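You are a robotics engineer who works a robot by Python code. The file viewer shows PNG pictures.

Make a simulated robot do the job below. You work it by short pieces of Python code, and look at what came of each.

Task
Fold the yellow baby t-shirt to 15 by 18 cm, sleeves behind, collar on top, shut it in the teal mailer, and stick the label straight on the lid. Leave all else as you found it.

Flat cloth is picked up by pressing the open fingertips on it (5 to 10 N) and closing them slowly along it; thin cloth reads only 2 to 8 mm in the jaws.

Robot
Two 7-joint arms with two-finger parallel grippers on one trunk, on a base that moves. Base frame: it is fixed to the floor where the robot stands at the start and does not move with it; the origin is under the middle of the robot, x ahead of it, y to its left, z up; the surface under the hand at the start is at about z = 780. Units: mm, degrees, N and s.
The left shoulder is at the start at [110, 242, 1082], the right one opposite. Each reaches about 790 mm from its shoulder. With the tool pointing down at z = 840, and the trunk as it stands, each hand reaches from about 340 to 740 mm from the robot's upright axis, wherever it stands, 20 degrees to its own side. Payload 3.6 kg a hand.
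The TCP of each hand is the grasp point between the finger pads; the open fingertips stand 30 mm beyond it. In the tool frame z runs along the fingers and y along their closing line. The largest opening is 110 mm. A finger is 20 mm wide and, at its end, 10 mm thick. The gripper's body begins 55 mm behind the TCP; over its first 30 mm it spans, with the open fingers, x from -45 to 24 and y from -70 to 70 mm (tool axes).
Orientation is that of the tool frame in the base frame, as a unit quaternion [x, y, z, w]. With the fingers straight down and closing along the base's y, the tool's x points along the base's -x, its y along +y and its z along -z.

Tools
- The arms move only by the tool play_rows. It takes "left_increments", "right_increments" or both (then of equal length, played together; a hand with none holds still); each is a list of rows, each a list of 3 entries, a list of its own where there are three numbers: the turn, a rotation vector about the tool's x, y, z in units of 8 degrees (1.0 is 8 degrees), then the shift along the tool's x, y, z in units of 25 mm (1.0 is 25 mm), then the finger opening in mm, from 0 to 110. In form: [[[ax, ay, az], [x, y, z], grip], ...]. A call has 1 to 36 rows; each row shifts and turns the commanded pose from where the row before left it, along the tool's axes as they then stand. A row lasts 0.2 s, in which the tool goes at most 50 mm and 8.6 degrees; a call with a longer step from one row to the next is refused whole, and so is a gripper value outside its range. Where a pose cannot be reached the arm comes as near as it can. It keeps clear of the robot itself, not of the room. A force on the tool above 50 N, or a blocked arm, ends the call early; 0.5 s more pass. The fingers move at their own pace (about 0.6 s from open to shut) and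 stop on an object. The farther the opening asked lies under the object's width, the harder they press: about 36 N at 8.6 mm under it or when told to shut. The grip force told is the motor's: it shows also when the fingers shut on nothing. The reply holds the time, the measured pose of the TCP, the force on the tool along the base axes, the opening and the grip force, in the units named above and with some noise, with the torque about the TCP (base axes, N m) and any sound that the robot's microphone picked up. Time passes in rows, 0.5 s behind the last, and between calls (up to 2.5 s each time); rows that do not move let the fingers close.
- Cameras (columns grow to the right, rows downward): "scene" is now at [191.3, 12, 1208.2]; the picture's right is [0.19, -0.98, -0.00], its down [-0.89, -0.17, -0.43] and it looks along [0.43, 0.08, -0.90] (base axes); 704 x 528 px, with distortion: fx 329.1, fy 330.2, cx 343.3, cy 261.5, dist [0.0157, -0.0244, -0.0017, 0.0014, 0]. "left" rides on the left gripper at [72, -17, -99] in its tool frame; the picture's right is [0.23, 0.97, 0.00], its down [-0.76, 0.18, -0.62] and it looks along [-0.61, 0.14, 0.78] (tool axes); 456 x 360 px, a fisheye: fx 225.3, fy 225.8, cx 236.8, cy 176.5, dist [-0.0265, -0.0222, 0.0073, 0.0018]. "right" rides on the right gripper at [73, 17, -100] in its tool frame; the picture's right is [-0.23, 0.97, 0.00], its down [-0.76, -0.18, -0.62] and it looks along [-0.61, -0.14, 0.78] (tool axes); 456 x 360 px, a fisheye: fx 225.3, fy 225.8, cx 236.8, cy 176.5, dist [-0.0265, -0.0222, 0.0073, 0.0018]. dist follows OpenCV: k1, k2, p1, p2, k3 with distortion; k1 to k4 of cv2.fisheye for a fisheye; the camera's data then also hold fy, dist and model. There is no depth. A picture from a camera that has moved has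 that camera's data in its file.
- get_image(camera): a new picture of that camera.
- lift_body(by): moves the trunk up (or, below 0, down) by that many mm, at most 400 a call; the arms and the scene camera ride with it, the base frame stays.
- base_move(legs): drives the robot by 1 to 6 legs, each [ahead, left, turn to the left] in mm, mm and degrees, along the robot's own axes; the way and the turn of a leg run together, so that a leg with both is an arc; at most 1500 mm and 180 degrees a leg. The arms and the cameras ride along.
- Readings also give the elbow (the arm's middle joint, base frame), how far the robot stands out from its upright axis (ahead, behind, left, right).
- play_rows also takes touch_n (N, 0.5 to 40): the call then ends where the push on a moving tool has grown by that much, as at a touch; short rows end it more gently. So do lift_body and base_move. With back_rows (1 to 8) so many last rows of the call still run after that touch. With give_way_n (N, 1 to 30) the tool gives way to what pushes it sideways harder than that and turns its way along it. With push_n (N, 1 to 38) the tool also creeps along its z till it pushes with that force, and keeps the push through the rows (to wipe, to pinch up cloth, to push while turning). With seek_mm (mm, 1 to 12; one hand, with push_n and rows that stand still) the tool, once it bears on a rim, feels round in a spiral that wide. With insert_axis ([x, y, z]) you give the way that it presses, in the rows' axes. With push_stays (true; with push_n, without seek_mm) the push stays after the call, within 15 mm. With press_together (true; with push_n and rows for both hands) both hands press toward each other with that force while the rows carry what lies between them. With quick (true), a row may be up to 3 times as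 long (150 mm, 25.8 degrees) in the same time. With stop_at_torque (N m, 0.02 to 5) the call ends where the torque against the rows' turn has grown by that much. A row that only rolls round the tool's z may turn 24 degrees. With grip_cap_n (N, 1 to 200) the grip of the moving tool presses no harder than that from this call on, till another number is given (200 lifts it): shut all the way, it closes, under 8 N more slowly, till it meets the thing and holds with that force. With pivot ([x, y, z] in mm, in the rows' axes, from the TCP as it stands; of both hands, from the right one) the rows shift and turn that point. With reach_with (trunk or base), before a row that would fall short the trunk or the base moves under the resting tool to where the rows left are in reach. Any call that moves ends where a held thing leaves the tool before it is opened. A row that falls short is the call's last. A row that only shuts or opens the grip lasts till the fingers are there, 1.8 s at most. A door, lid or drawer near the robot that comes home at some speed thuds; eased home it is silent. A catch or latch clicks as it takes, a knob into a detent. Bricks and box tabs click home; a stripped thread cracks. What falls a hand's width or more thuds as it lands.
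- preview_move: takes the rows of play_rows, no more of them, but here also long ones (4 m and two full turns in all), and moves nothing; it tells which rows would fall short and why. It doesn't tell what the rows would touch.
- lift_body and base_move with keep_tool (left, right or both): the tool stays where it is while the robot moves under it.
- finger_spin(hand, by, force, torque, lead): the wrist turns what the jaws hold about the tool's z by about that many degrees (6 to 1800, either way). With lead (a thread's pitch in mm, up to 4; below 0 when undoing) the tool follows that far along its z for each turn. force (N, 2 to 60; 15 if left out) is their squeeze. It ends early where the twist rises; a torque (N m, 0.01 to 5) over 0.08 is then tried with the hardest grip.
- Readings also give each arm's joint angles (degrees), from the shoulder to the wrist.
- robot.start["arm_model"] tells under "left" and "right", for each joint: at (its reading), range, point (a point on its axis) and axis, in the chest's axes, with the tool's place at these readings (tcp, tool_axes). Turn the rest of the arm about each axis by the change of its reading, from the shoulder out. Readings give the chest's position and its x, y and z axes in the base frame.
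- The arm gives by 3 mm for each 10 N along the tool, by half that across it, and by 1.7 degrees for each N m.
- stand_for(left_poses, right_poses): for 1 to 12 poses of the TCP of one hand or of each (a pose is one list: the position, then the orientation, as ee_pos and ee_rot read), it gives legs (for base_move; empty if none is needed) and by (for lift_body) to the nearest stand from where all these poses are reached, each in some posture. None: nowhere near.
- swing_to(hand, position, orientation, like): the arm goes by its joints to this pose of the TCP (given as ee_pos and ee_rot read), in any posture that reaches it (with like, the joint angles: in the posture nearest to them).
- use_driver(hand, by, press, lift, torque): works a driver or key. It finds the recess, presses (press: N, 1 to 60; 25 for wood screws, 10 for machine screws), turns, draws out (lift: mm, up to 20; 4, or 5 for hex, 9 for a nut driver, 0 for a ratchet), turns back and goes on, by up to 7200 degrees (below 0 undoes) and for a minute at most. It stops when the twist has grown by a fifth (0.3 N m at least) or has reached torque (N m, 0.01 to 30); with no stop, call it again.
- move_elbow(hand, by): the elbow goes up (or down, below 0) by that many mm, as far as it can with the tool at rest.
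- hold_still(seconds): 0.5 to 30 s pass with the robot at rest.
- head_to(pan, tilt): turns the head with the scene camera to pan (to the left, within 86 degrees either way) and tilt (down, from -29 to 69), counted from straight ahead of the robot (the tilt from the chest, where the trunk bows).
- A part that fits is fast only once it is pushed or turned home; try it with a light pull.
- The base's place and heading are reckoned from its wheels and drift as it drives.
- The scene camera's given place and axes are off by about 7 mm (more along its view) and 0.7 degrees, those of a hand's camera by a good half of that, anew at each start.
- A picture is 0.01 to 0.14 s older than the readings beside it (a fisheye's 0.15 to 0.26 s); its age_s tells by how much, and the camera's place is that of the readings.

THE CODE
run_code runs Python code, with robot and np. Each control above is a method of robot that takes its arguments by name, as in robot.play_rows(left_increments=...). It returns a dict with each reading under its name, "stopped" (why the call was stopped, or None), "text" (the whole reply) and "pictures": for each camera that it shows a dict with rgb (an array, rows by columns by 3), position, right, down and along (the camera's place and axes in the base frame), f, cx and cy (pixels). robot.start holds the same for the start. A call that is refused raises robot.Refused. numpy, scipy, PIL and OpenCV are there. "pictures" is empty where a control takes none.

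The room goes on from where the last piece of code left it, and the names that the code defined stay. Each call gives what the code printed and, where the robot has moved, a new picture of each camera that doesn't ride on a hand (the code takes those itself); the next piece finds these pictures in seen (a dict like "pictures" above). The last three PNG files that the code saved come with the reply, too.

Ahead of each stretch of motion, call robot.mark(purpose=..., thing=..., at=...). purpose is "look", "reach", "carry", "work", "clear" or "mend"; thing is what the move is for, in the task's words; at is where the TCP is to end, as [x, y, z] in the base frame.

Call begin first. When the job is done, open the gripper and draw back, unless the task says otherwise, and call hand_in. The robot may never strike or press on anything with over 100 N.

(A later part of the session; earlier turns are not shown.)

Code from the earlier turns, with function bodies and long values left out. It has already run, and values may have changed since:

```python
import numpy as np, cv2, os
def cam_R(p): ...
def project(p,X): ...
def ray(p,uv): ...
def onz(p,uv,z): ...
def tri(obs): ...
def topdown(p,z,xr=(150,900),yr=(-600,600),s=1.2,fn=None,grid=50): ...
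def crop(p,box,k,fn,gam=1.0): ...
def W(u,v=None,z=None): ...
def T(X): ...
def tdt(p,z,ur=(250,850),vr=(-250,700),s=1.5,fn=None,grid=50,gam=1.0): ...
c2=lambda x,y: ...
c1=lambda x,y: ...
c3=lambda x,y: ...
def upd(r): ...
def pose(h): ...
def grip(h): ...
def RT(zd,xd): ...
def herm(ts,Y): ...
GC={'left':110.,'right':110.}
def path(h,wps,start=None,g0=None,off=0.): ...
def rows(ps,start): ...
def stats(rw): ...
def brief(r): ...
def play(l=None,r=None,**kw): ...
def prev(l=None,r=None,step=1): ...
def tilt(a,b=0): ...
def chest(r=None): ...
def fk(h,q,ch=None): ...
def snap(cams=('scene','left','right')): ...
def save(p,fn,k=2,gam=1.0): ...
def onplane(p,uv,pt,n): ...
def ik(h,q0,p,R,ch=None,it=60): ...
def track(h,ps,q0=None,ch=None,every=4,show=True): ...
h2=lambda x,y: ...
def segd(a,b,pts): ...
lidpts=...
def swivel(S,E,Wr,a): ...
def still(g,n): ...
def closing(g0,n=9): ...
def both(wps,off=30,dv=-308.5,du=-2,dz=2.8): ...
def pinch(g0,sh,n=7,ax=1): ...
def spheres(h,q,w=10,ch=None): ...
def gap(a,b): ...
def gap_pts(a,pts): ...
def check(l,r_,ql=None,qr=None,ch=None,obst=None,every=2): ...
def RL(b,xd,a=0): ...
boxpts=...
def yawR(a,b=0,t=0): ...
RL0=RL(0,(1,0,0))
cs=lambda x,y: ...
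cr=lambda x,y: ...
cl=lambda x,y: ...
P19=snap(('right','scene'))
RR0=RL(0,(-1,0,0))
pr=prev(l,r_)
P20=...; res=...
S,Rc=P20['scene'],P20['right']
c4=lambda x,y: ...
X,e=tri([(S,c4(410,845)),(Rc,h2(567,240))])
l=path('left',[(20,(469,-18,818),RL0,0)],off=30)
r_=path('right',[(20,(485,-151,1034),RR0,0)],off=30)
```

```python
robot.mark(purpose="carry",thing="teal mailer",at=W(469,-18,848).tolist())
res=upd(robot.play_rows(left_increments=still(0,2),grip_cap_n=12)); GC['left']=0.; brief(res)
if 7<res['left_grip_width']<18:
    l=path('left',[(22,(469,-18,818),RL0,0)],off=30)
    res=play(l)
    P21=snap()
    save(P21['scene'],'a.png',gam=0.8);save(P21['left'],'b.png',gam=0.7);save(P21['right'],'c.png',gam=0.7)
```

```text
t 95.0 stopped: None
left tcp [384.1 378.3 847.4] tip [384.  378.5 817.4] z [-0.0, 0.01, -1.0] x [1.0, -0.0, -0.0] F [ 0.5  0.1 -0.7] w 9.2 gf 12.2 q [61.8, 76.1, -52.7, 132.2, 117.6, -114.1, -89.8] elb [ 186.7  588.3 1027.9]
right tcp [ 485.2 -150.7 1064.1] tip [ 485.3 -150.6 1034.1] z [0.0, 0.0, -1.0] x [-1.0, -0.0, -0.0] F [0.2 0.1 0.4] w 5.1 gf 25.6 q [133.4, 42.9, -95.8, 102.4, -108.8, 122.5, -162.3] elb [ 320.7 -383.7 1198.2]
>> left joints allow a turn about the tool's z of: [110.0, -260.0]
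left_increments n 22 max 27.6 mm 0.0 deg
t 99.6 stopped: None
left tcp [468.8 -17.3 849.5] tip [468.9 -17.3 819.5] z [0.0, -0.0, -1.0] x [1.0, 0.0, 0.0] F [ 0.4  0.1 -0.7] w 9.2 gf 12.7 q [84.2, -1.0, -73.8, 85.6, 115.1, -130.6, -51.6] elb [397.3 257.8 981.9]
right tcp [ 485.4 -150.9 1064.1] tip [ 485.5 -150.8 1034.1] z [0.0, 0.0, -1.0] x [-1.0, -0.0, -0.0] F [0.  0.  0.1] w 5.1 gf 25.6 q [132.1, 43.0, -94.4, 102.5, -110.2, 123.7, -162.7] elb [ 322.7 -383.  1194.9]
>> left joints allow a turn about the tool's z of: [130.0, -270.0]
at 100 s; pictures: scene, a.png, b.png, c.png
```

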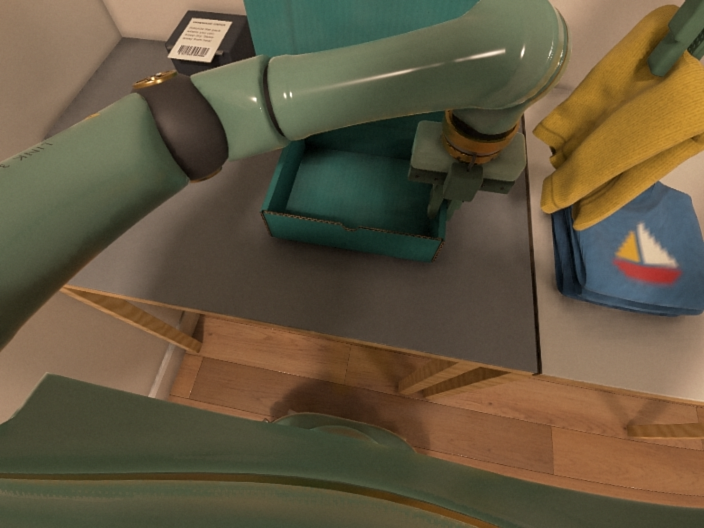

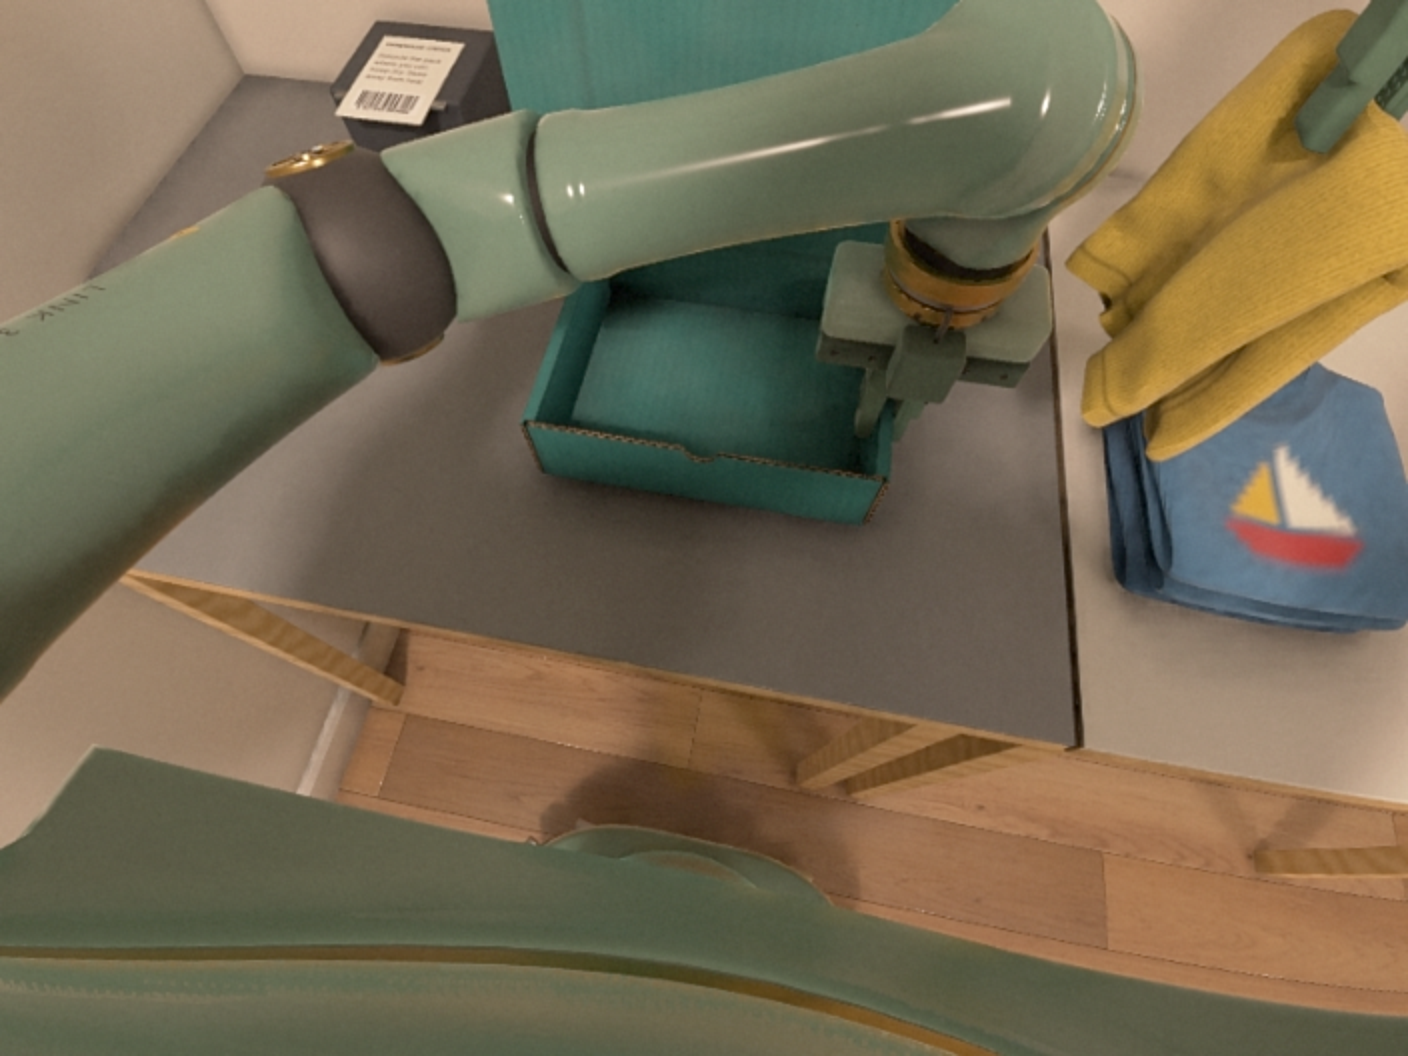

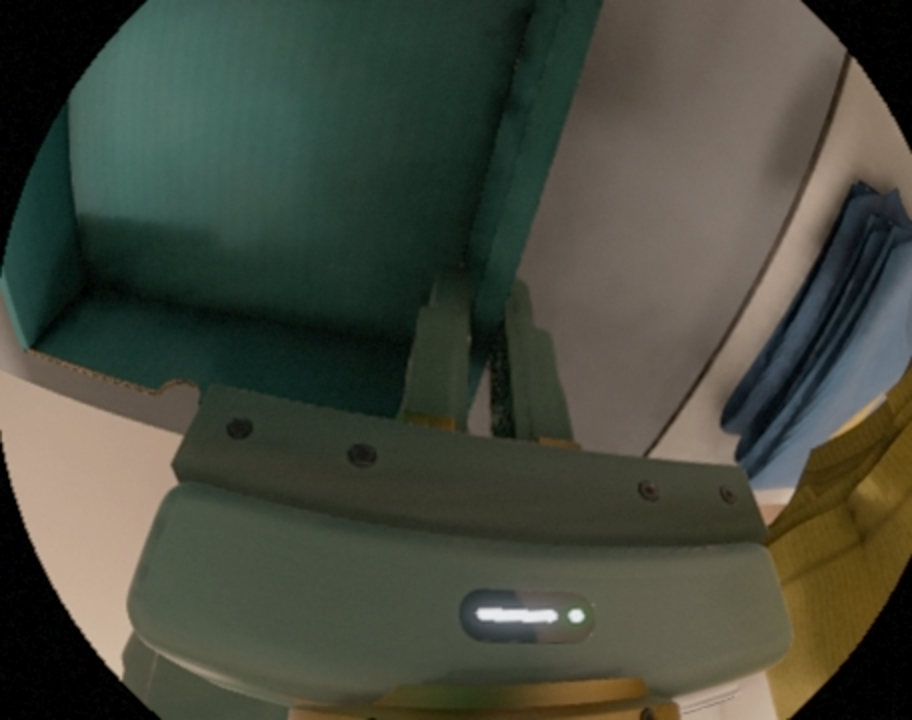

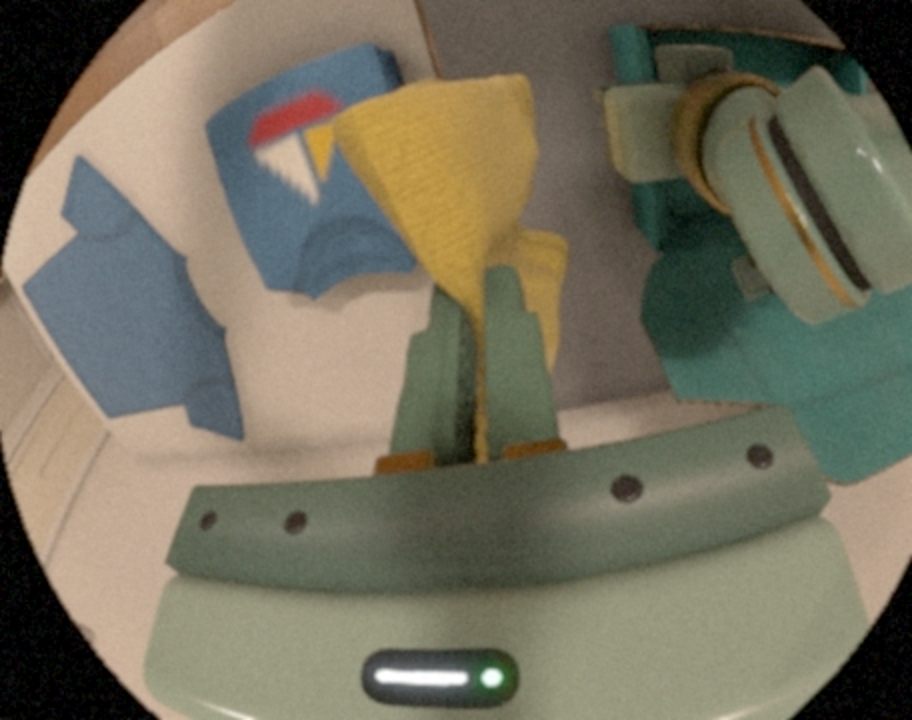

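```python
S=P21['scene']
print('front bottom',T(onz(S,[h2(543,473),h2(866,523)],780)))
print('front top',T(onz(S,[h2(524,423),h2(888,480)],844)))
print('inner back-left',T(onz(S,[h2(612,296)],783)))
RL45=yawR(50,0)
l=path('left',[(2,(469,-17.5,820),RL0,34),(7,(468,-5,885),RL0,34),(14,(440,190,930),yawR(15),40),(24,(450,370,975),RL45,40),(28,(450,370,975),RL45,40)],off=30)
r_=path('right',[(9,(485.5,-151,1034),RR0,0),(28,(495,22,1030),RR0,0)],off=30)
lid2=lidpts+W(85,-397,0);box2=boxpts+W(85,-397,0)
check(l,r_,every=3,obst=lid2); pr=prev(l,r_)
```

```text
front bottom [[407.6 214.1 780. ]
 [410.4 -26.7 780. ]]
front top [[408.5 214.2 844. ]
 [409.3 -25.  844. ]]
inner back-left [[585.1 203.  783. ]]
3 err 0 0 arms 56 obst 34 137 vmax 347 qL [85, -1, -74, 86, 116, -131, -51] qR [132, 43, -94, 102, -110, 124, -163]
6 err 0 0 arms 35 obst 35 137 vmax 347 qL [92, 0, -74, 88, 126, -133, -47] qR [132, 43, -94, 102, -110, 124, -163]
9 err 0 0 arms 64 obst 42 137 vmax 361 qL [97, 8, -74, 96, 133, -134, -43] qR [132, 43, -94, 102, -110, 124, -163]
12 err 0 0 arms 153 obst 61 129 vmax 462 qL [100, 27, -74, 112, 140, -132, -37] qR [132, 41, -94, 102, -110, 123, -161]
15 err 0 0 arms 206 obst 72 113 vmax 534 qL [102, 42, -72, 119, 145, -132, -36] qR [130, 37, -93, 100, -110, 123, -158]
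18 err 0 0 arms 235 obst 98 99 vmax 584 qL [105, 54, -73, 119, 148, -133, -33] qR [129, 30, -91, 97, -109, 122, -154]
21 err 0 0 arms 256 obst 104 84 vmax 612 qL [108, 63, -74, 117, 151, -136, -30] qR [128, 24, -90, 93, -109, 121, -150]
24 err 0 0 arms 250 obst 111 80 vmax 620 qL [110, 66, -75, 115, 152, -137, -28] qR [127, 18, -90, 89, -109, 121, -149]
27 err 0 0 arms 232 obst 111 79 vmax 620 qL [110, 66, -75, 115, 152, -137, -28] qR [127, 15, -89, 86, -110, 121, -148]
28 err 0 0 arms 230 obst 111 79 vmax 620 qL [110, 66, -75, 115, 152, -137, -28] qR [127, 14, -89, 86, -110, 120, -148]
every row is in reach
at 100 s; pictures: scene
```

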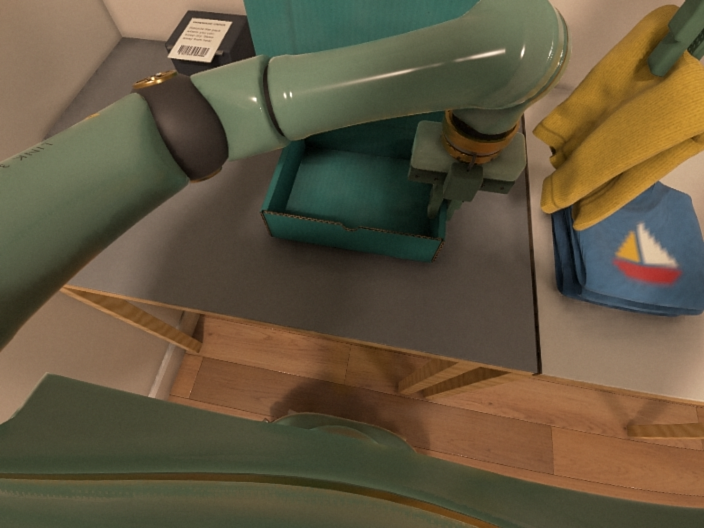

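```python
l=path('left',[(2,(469,-17.5,820),RL0,34),(7,(468,-5,885),RL0,34),(14,(455,190,930),RL0,40),(24,(505,355,990),yawR(8),40),(28,(505,355,990),yawR(8),40)],off=30)
r_=path('right',[(9,(485.5,-151,1034),RR0,0),(28,(489,25,1030),RR0,0)],off=30)
pr=prev(l,r_)
if 'every row' in pr['text']:
    robot.mark(purpose="carry",thing="yellow baby t-shirt",at=W(489,25,1060).tolist())
    res=play(l,r_)
    P22=snap()
    save(P22['scene'],'a.png',gam=0.8);save(P22['left'],'b.png',gam=0.7);save(P22['right'],'c.png',gam=0.7)
```

```text
every row is in reach
left_increments n 28 max 36.3 mm 1.2 deg
right_increments n 28 max 13.9 mm 0.0 deg
t 105.4 stopped: None
left tcp [ 505.4  355.6 1019. ] tip [505.6 355.5 989. ] z [0.0, -0.0, -1.0] x [0.99, 0.13, 0.0] F [ 0.4  0.3 -0.1] w 40.2 gf 0.1 q [111.7, 56.1, -75.7, 101.2, 151.5, -139.3, -71.9] elb [ 298.1  534.6 1113.1]
right tcp [ 489.9   25.4 1060.1] tip [ 489.8   25.5 1030.1] z [-0.0, 0.0, -1.0] x [-1.0, 0.0, 0.0] F [-0.1  0.1  0. ] w 5.1 gf 25.4 q [127.9, 14.4, -89.5, 87.2, -108.3, 119.9, -146.4] elb [ 386.6 -241.8 1204.1]
>> left joints allow a turn about the tool's z of: [120.0, -280.0]
>> right joints allow a turn about the tool's z of: [340.0, -20.0]
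at 106 s; pictures: scene, a.png, b.png, c.png
```

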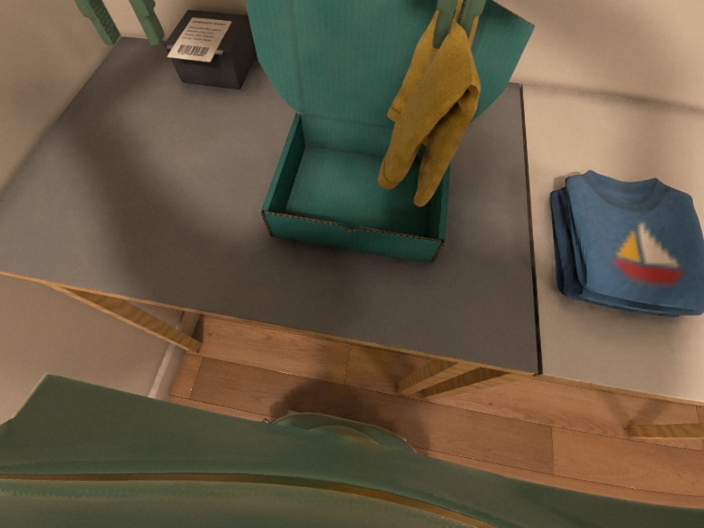

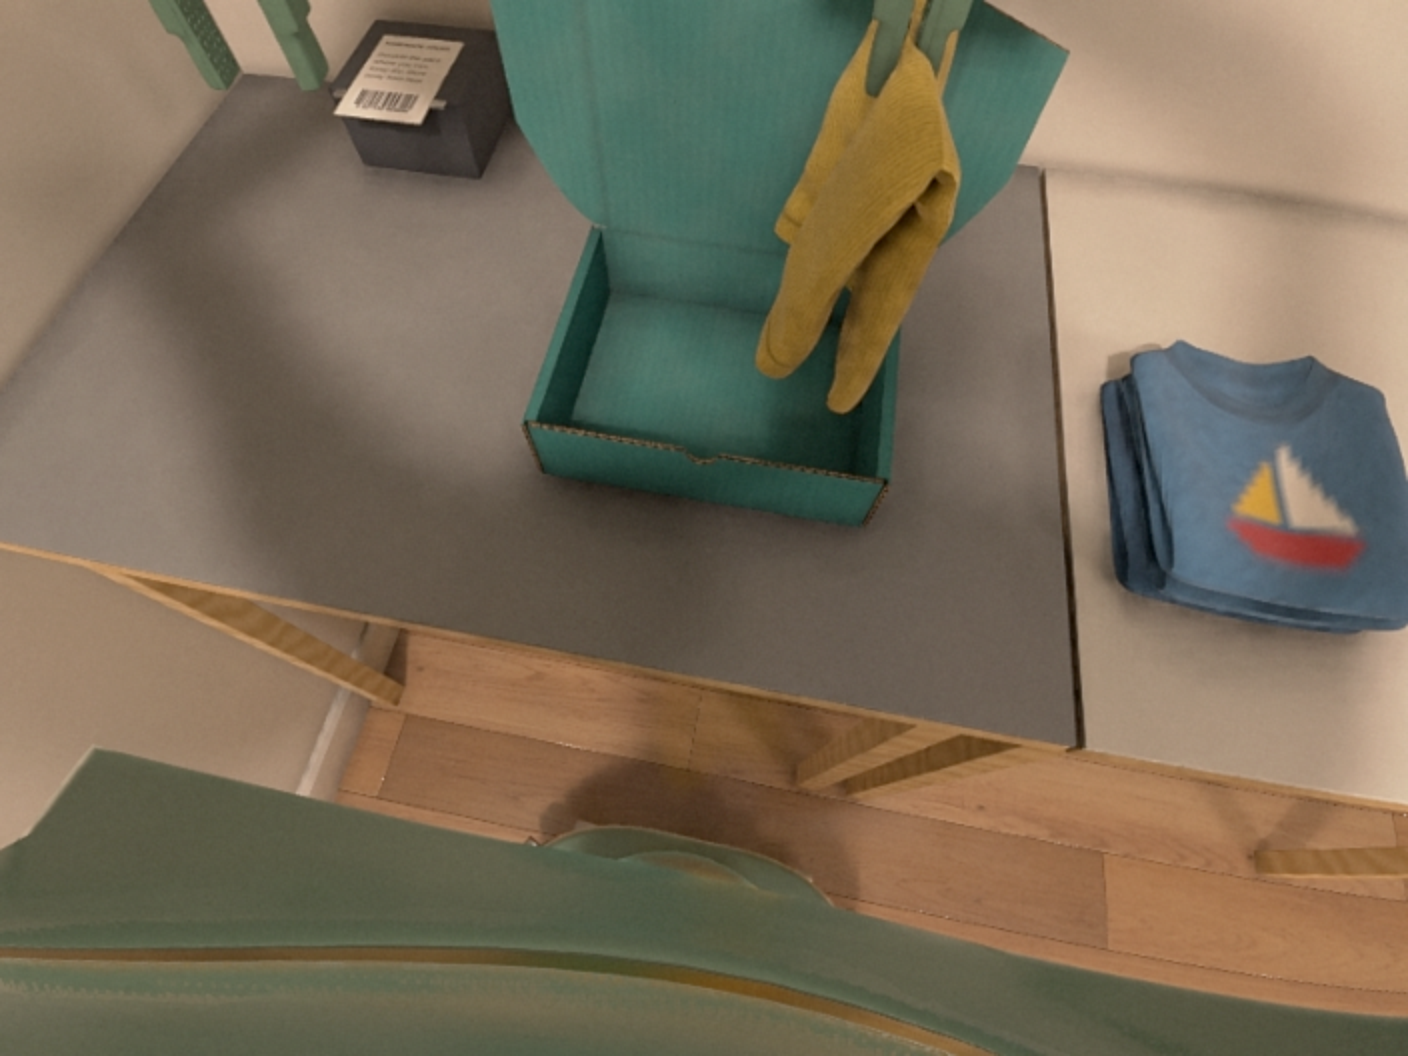

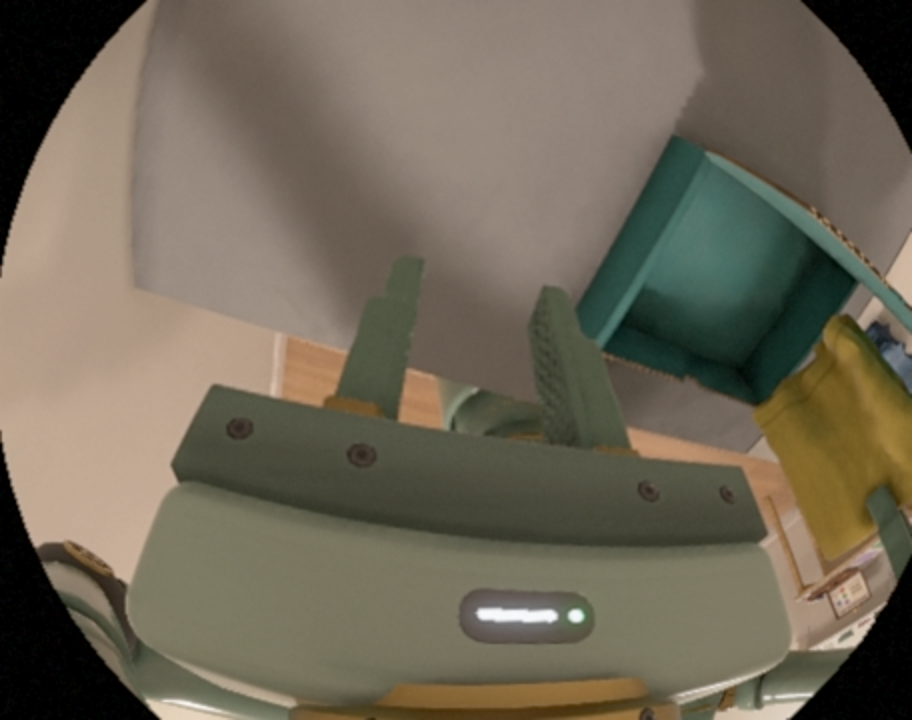

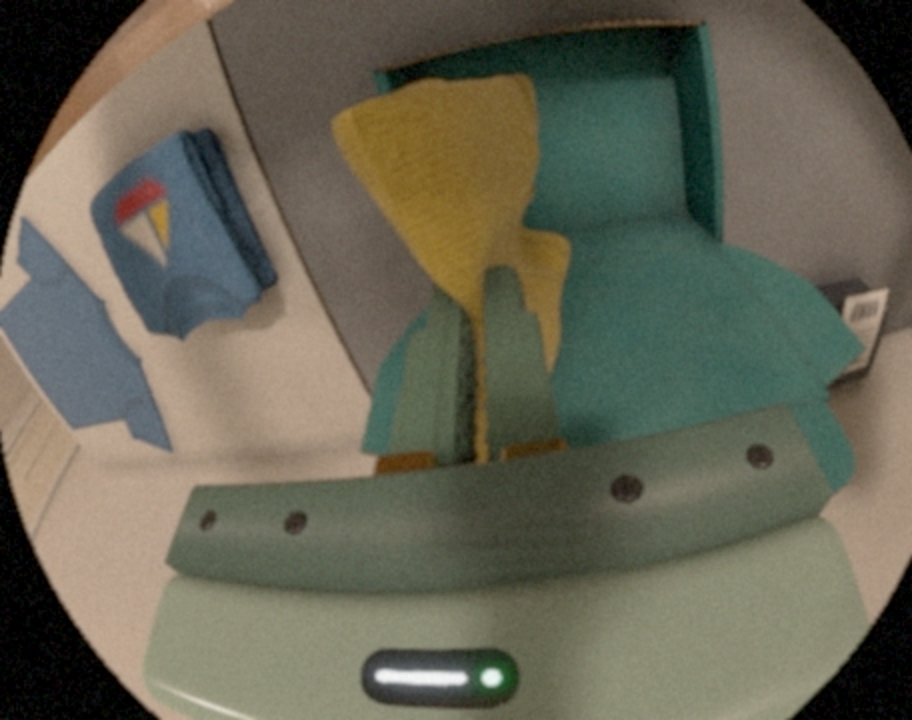

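```python
S,Lc,Rc=P22['scene'],P22['left'],P22['right']
d=W(489.8-485.3,25.5+150.8,1030.1-1034.2)
S20=dict(P20['scene']);S20['position']=S20['position']+d
for n,a,b in [('hem far',(375,528),(776,232)),('hem near',(425,850),(772,378)),('shoulder near',(555,918),(838,412))]:
    X,e=tri([(S20,c4(*a)),(S,h2(*b))]); print(n,T(X),e)
for n,a,b in [('hem near',(765,372),(755,415)),('hem far',(776,232),(828,325))]:
    X,e=tri([(S,h2(*a)),(Lc,h2(*b))]); print(n,T(X),e)
for n,obs in [('FTL',[(S,h2(524,423)),(Rc,h2(706,23))]),('FTR',[(S,h2(888,480)),(Rc,h2(374,72))]),('BTL',[(S,h2(594,227)),(Rc,h2(722,241)),(Lc,h2(706,152))]),('Rflap top',[(S,h2(1069,50)),(Rc,h2(362,449))])]:
    X,e=tri(obs); print(n,T(X),e)
crop(Lc,(330,60,456,300),5,'b.png',0.7);crop(S,(360,0,500,220),5,'a.png',0.8)
```

```text
hem far [537.5  70.9 910.6] [array([-0.4,  1.3]), array([ 0.2, -1.3])]
hem near [430.6  58.3 900.3] [array([-0.1,  0.5]), array([ 0.1, -0.4])]
shoulder near [423.8  16.9 887.5] [array([-0.2,  0.7]), array([ 0.1, -0.7])]
hem near [434.2  64.8 895.5] [array([-2. ,  1.9]), array([1.6, 0.1])]
hem far [538.9  73.1 903. ] [array([-2.1,  2.6]), array([2.2, 0.3])]
FTL [405.7 212.8 849.2] [array([-0.7, -0.4]), array([-0.7, -0.1])]
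FTR [408.8 -24.5 844.8] [array([0.1, 0. ]), array([ 0.1, -0. ])]
BTL [589.2 216.3 844.6] [array([-2.9,  1.3]), array([-0.7, -0.8]), array([ 3.6, -0.6])]
Rflap top [596.5 -68.  998. ] [array([-1.1,  0.5]), array([-0.7,  0.5])]
at 106 s; pictures: b.png, a.png
```

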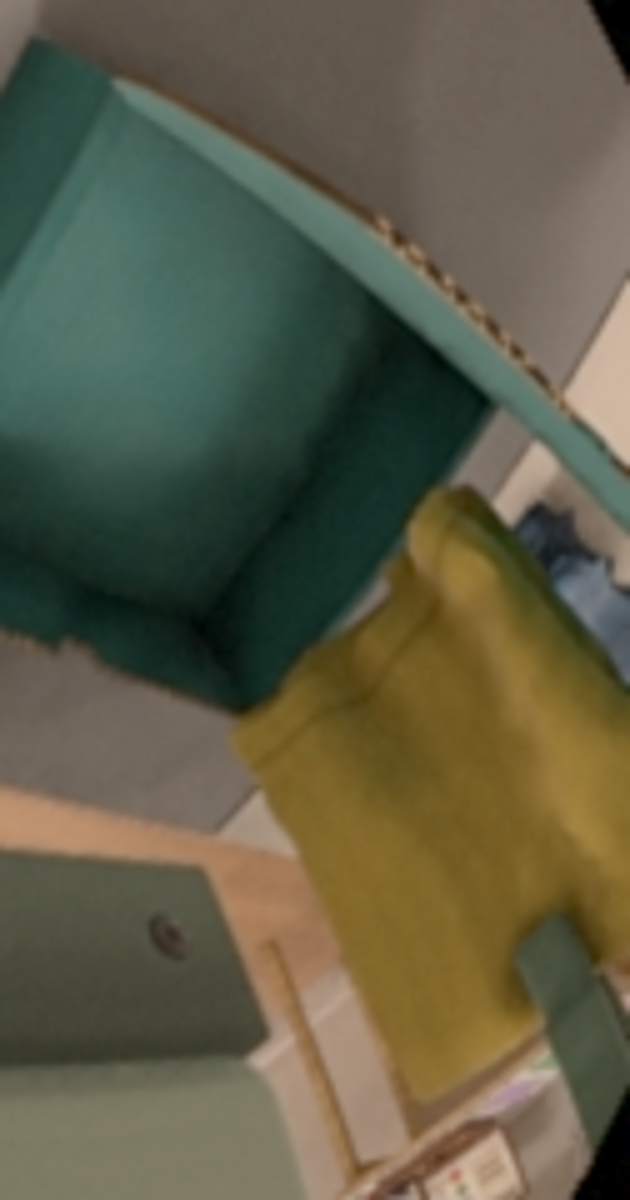

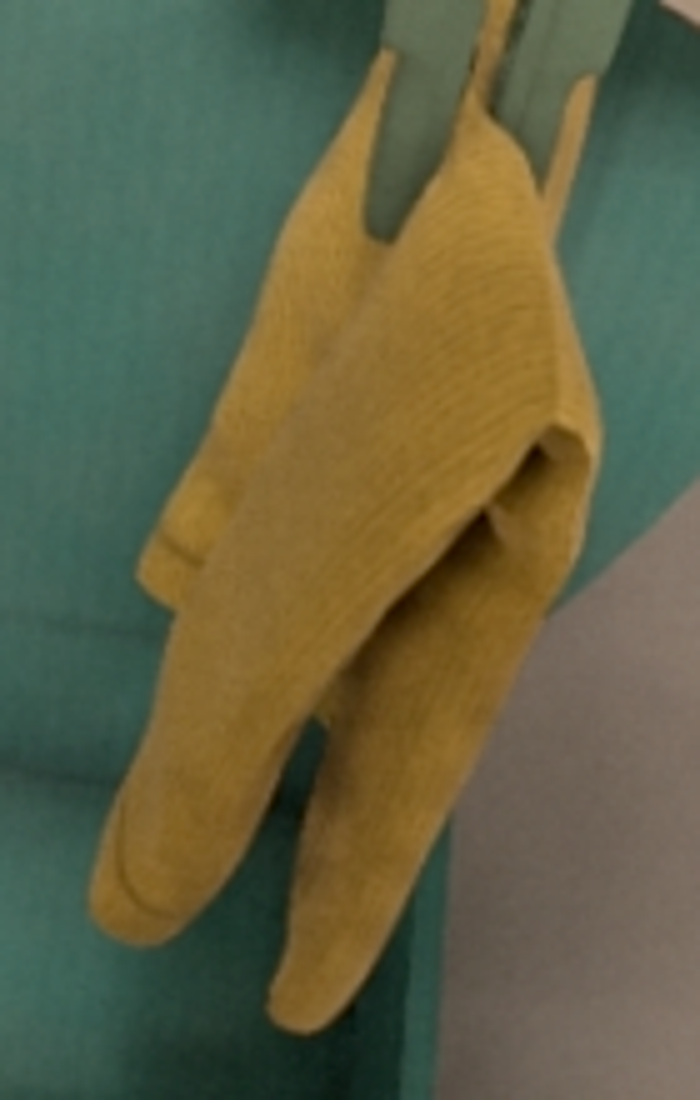

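```python
Rm=lambda b: RL(b,(-1,0,0))
r_=path('right',[(6,(499,-52,1020),Rm(0),0),(10,(502,-82,975),Rm(0),0),(13,(502,-68,942),Rm(-2),0),(22,(502,50,900),Rm(-12),0),(28,(502,115,832),Rm(-15),0),(35,(502,161,799),Rm(-15),0)],off=30)
l=path('left',[(35,(505.6,355.5,989),yawR(8),40)],off=30)
check(l,r_,every=4,obst=np.vstack([lid2+W(-4,0,0),box2])); pr=prev(r=r_)
```

```text
4 err 0 0 arms 245 obst 70 73 vmax 590 qL [112, 56, -76, 101, 151, -139, -72] qR [128, 22, -91, 92, -109, 120, -150]
8 err 0 0 arms 292 obst 70 74 vmax 590 qL [112, 56, -76, 101, 151, -139, -72] qR [126, 30, -93, 98, -110, 118, -152]
12 err 0 0 arms 293 obst 70 69 vmax 590 qL [112, 56, -76, 101, 151, -139, -72] qR [121, 31, -94, 101, -113, 113, -148]
16 err 0 0 arms 251 obst 70 47 vmax 590 qL [112, 56, -76, 101, 151, -139, -72] qR [119, 23, -96, 97, -116, 113, -144]
20 err 0 0 arms 175 obst 70 45 vmax 590 qL [112, 56, -76, 101, 152, -139, -72] qR [118, 9, -99, 87, -117, 115, -142]
24 err 0 0 arms 112 obst 69 42 vmax 590 qL [112, 56, -76, 101, 152, -139, -72] qR [115, -3, -102, 76, -118, 115, -142]
28 err 0 0 arms 74 obst 69 41 vmax 590 qL [112, 56, -76, 101, 152, -139, -72] qR [109, -13, -105, 63, -120, 113, -142]
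32 err 0 0 arms 55 obst 69 30 vmax 590 qL [112, 56, -76, 101, 152, -139, -72] qR [105, -22, -106, 51, -120, 112, -145]
35 err 0 3 arms 54 obst 69 22 vmax 590 qL [112, 56, -76, 101, 152, -139, -72] qR [95, -22, -90, 48, -148, 125, -154]
every row is in reach
at 106 s; pictures: scene
```

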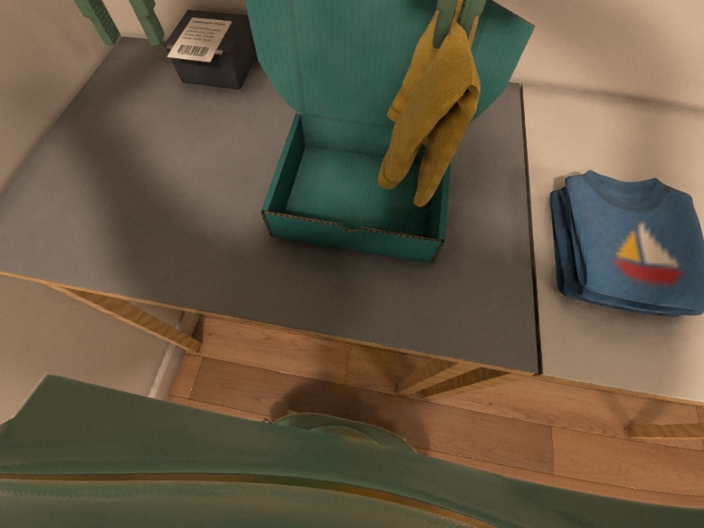

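```python
r_=path('right',[(6,(499,-52,1020),Rm(0),0),(10,(502,-82,975),Rm(0),0),(13,(502,-68,942),Rm(-2),0),(25,(502,70,884),Rm(-12),0)],off=30)
robot.mark(purpose="carry",thing="yellow baby t-shirt",at=W(502,166,828).tolist())
res=play(r=r_)
P23=snap()
crop(P23['scene'],(240,60,520,290),4,'a.png',0.8);save(P23['left'],'b.png',gam=0.7);save(P23['right'],'c.png',gam=0.7)
```

```text
right_increments n 25 max 17.6 mm 1.1 deg
t 111.5 stopped: None
left tcp [ 505.5  355.6 1018.8] tip [505.7 355.5 988.8] z [0.0, -0.0, -1.0] x [0.99, 0.13, 0.0] F [ 0.6  0.2 -0.4] w 40.2 gf 0.0 q [111.3, 56.1, -75.6, 101.2, 151.2, -139.1, -72.1] elb [ 297.5  534.1 1113. ]
right tcp [501.9  76.4 912.8] tip [501.9  70.1 883.5] z [-0.0, -0.21, -0.98] x [-1.0, -0.0, 0.0] F [-0.1  0.4  0.4] w 5.1 gf 25.1 q [114.6, -1.3, -100.1, 77.5, -118.9, 115.4, -141.4] elb [ 408.8 -156.5 1132. ]
>> right joints allow a turn about the tool's z of: [330.0, -30.0]
at 112 s; pictures: scene, a.png, b.png, c.png
```

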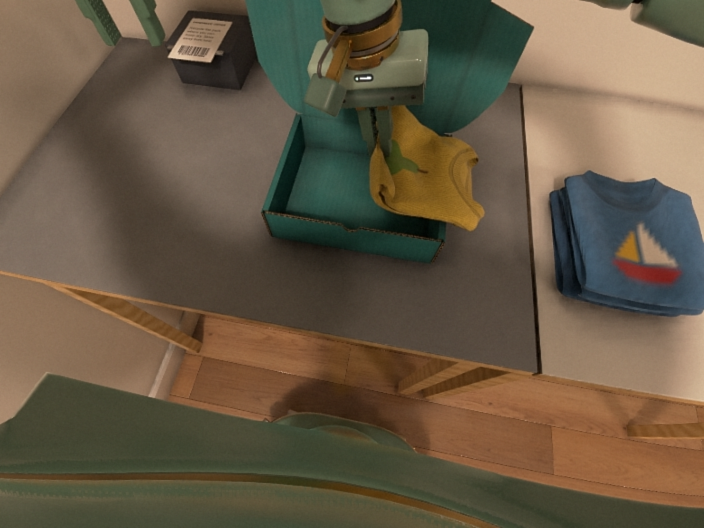

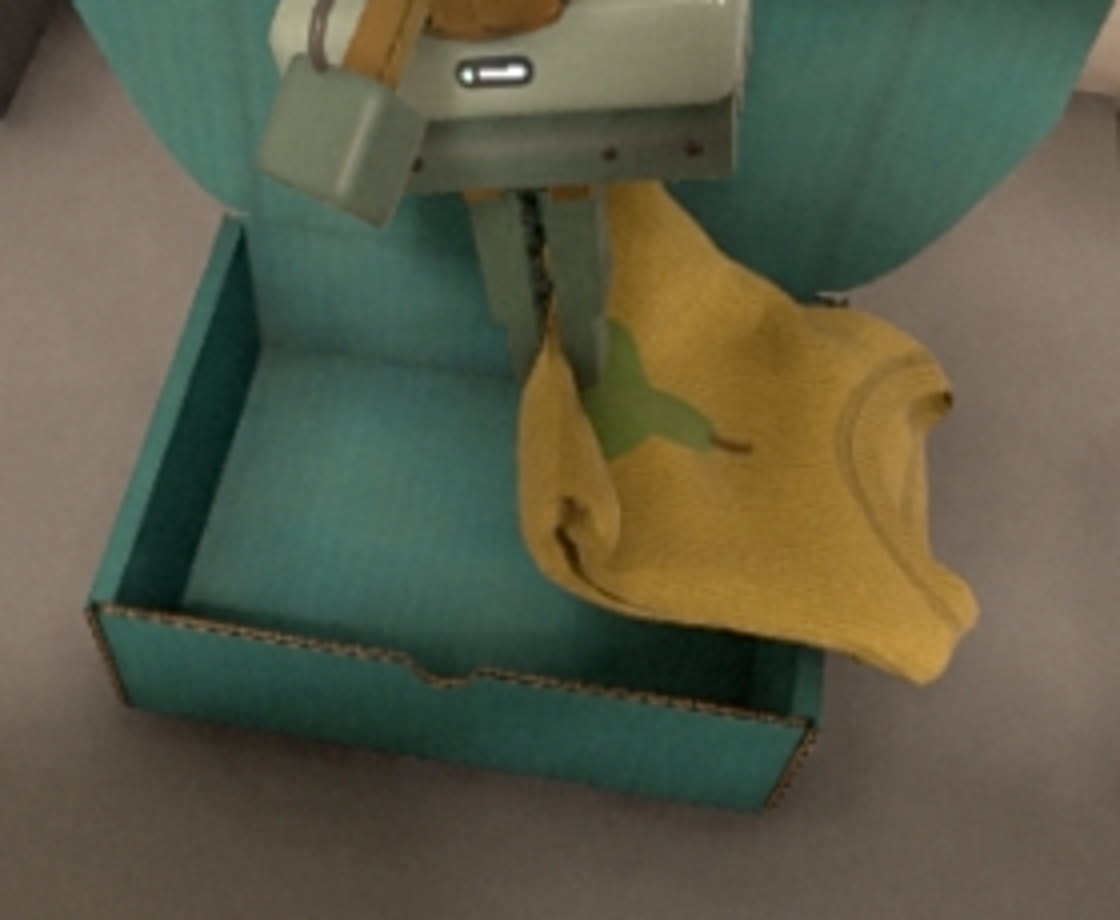

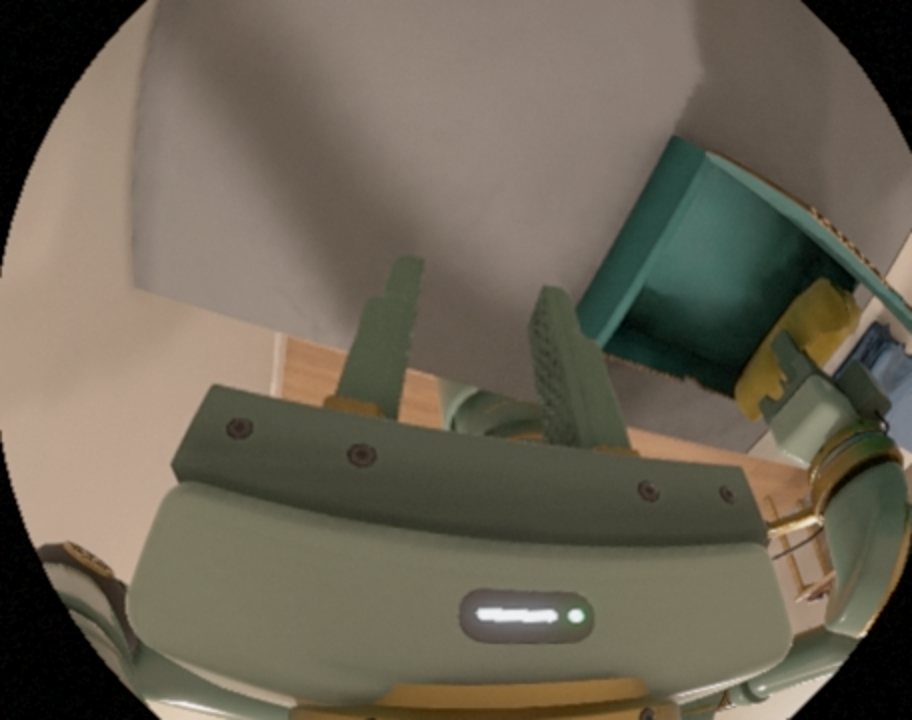

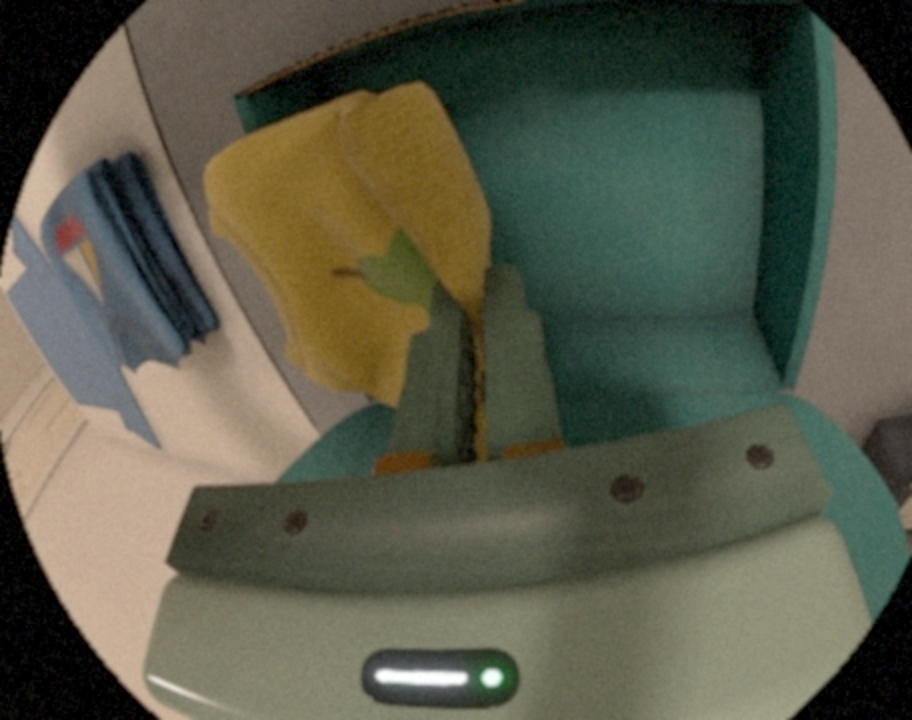

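```python
r_=path('right',[(7,(501,120,838),Rm(-12),0),(14,(500,162,800),Rm(-12),0)],off=30)
pr=prev(r=r_)
if 'every row' in pr['text']:
    res=play(r=r_)
    P24=snap()
    crop(P24['scene'],(240,60,520,290),4,'a.png',0.8);crop(P24['left'],(260,50,456,260),4,'b.png',0.7);save(P24['right'],'c.png',gam=0.7)
```

```text
every row is in reach
right_increments n 14 max 12.8 mm 0.0 deg
t 114.9 stopped: None
left tcp [ 505.4  355.4 1019. ] tip [505.5 355.3 989. ] z [0.0, -0.0, -1.0] x [0.99, 0.13, 0.0] F [ 0.4  0.1 -0.6] w 40.2 gf 0.0 q [111.3, 56.1, -75.6, 101.2, 151.2, -139.1, -72.1] elb [ 297.5  534.1 1113. ]
right tcp [500.  168.3 829.6] tip [500.  162.  800.3] z [-0.0, -0.21, -0.98] x [-1.0, -0.0, 0.0] F [-0.4 -0.   1.3] w 5.1 gf 25.6 q [103.6, -21.9, -105.2, 49.9, -119.9, 109.1, -143.8] elb [ 380.6  -49.  1071.1]
>> right joints allow a turn about the tool's z of: [330.0, -30.0]
at 115 s; pictures: scene, a.png, b.png, c.png
```

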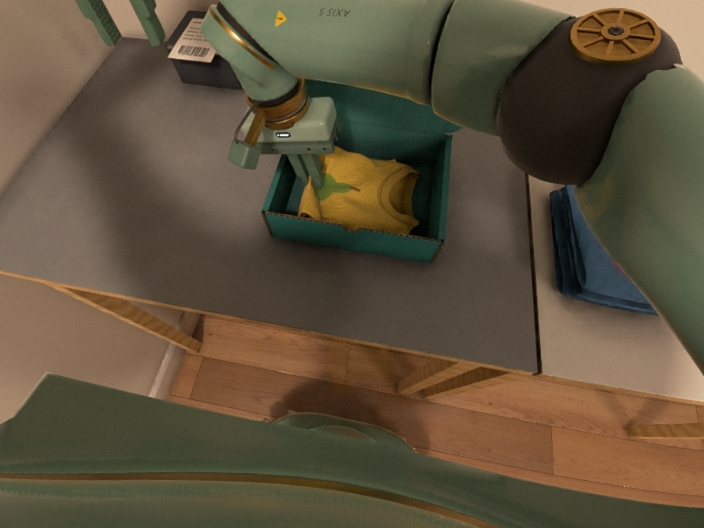

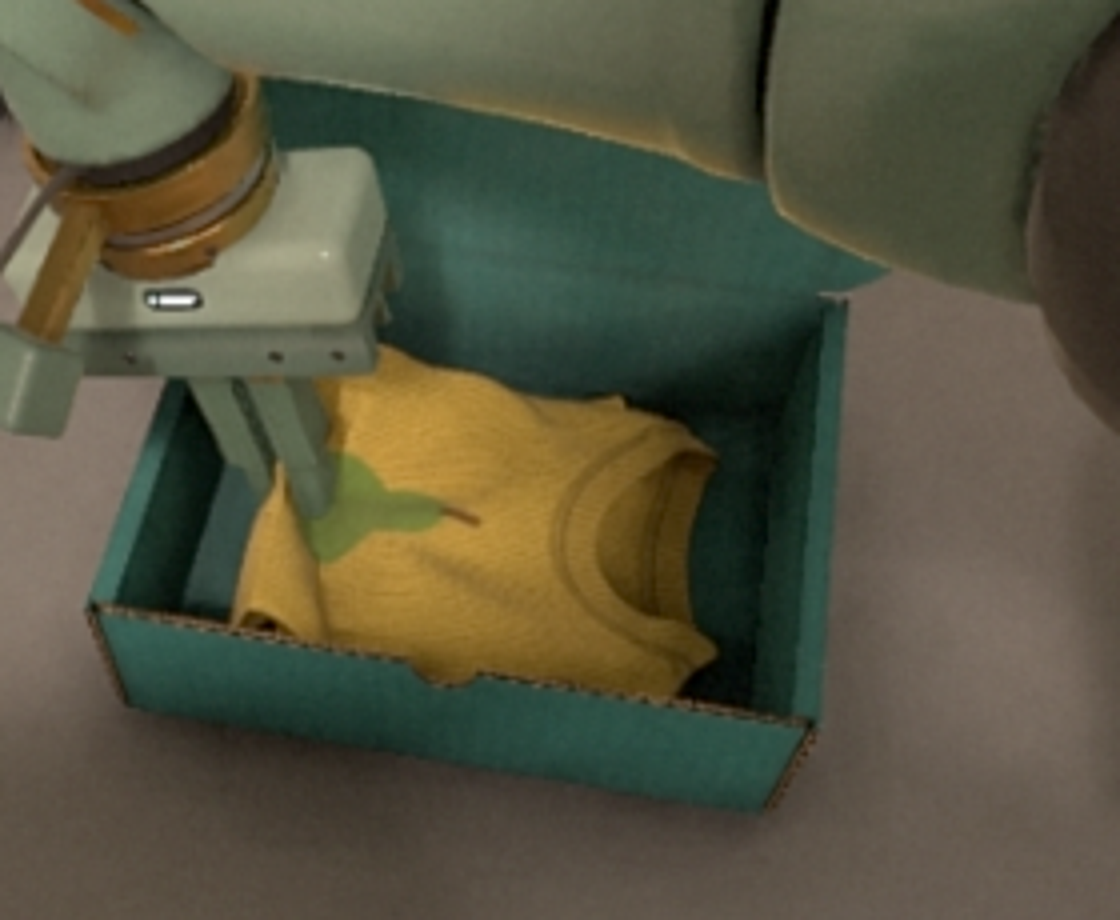

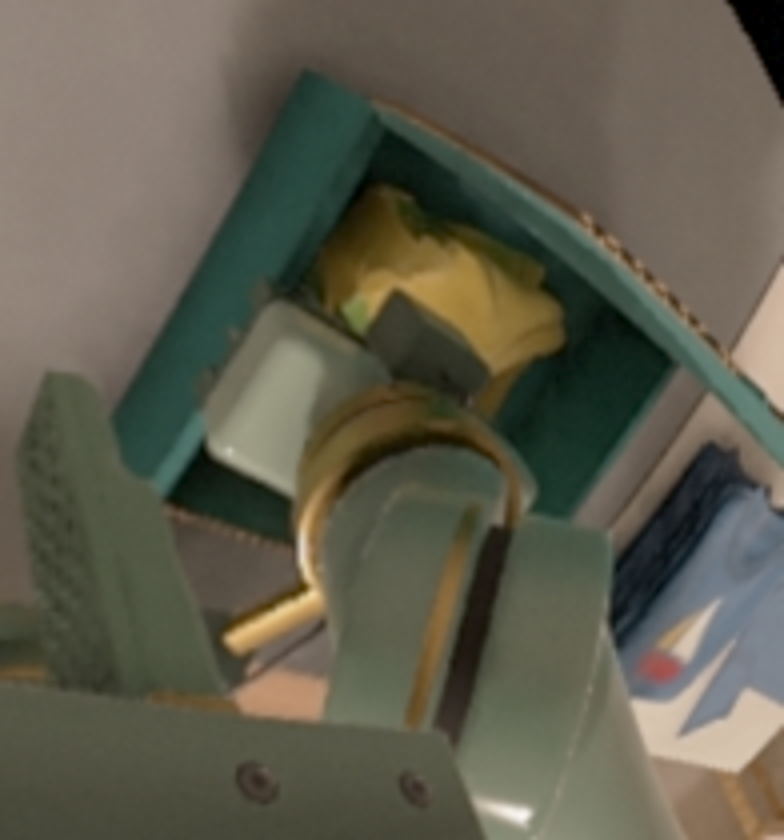

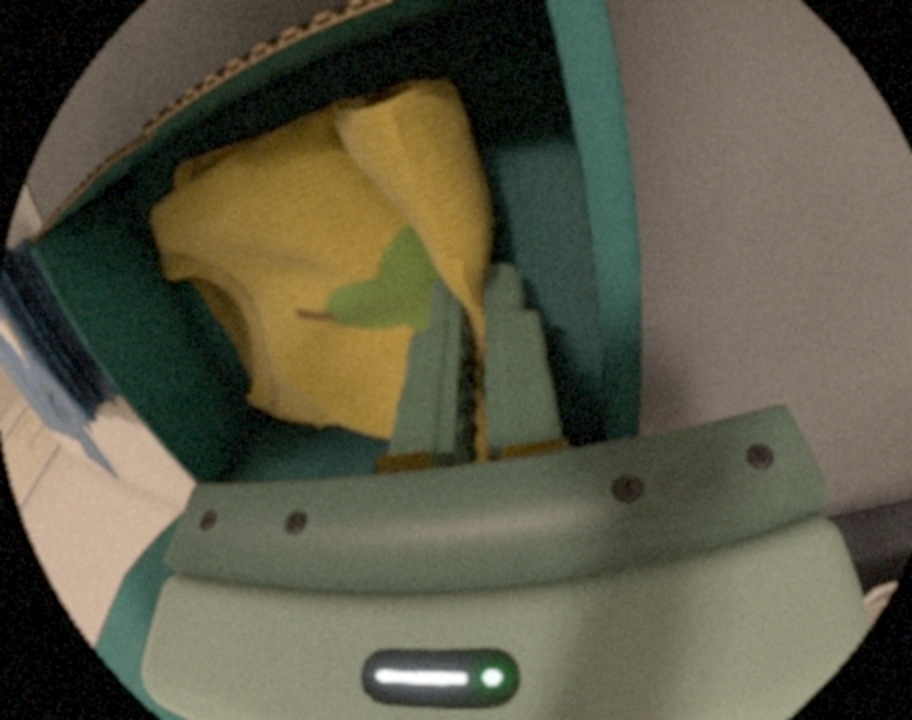

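```python
robot.mark(purpose="clear",thing="yellow baby t-shirt",at=W(500,158,890).tolist())
r_=path('right',[(2,(500,162,800.5),Rm(-12),20),(6,(500,168,830),Rm(-7),20),(10,(500,160,865),Rm(0),20)],off=30)
pr=prev(r=r_)
if 'every row' in pr['text']:
    res=play(r=r_)
    P25=snap()
    crop(P25['scene'],(240,60,520,290),4,'a.png',0.8);tdt(P25['right'],803,(390,620),(-40,230),4,'b.png',gam=0.7);save(P25['right'],'c.png',gam=0.7)
```

```text
every row is in reach
right_increments n 10 max 12.3 mm 2.3 deg
t 117.4 stopped: None
left tcp [ 505.3  355.5 1019. ] tip [505.4 355.3 989. ] z [0.0, -0.01, -1.0] x [0.99, 0.13, 0.0] F [ 0.8 -0.1 -0.4] w 40.2 gf 0.1 q [111.5, 56.1, -75.7, 101.2, 151.4, -139.2, -72.0] elb [ 298.   534.8 1112.9]
right tcp [499.8 159.8 895.3] tip [499.9 159.8 865.3] z [0.0, 0.0, -1.0] x [-1.0, 0.0, -0.0] F [ 0.2 -0.   0.6] w 20.0 gf 0.1 q [107.7, -9.1, -93.5, 68.1, -119.3, 105.8, -136.3] elb [ 405.6 -114.4 1096.8]
>> right joints allow a turn about the tool's z of: [320.0, -40.0]
at 117 s; pictures: scene, a.png, b.png, c.png
```

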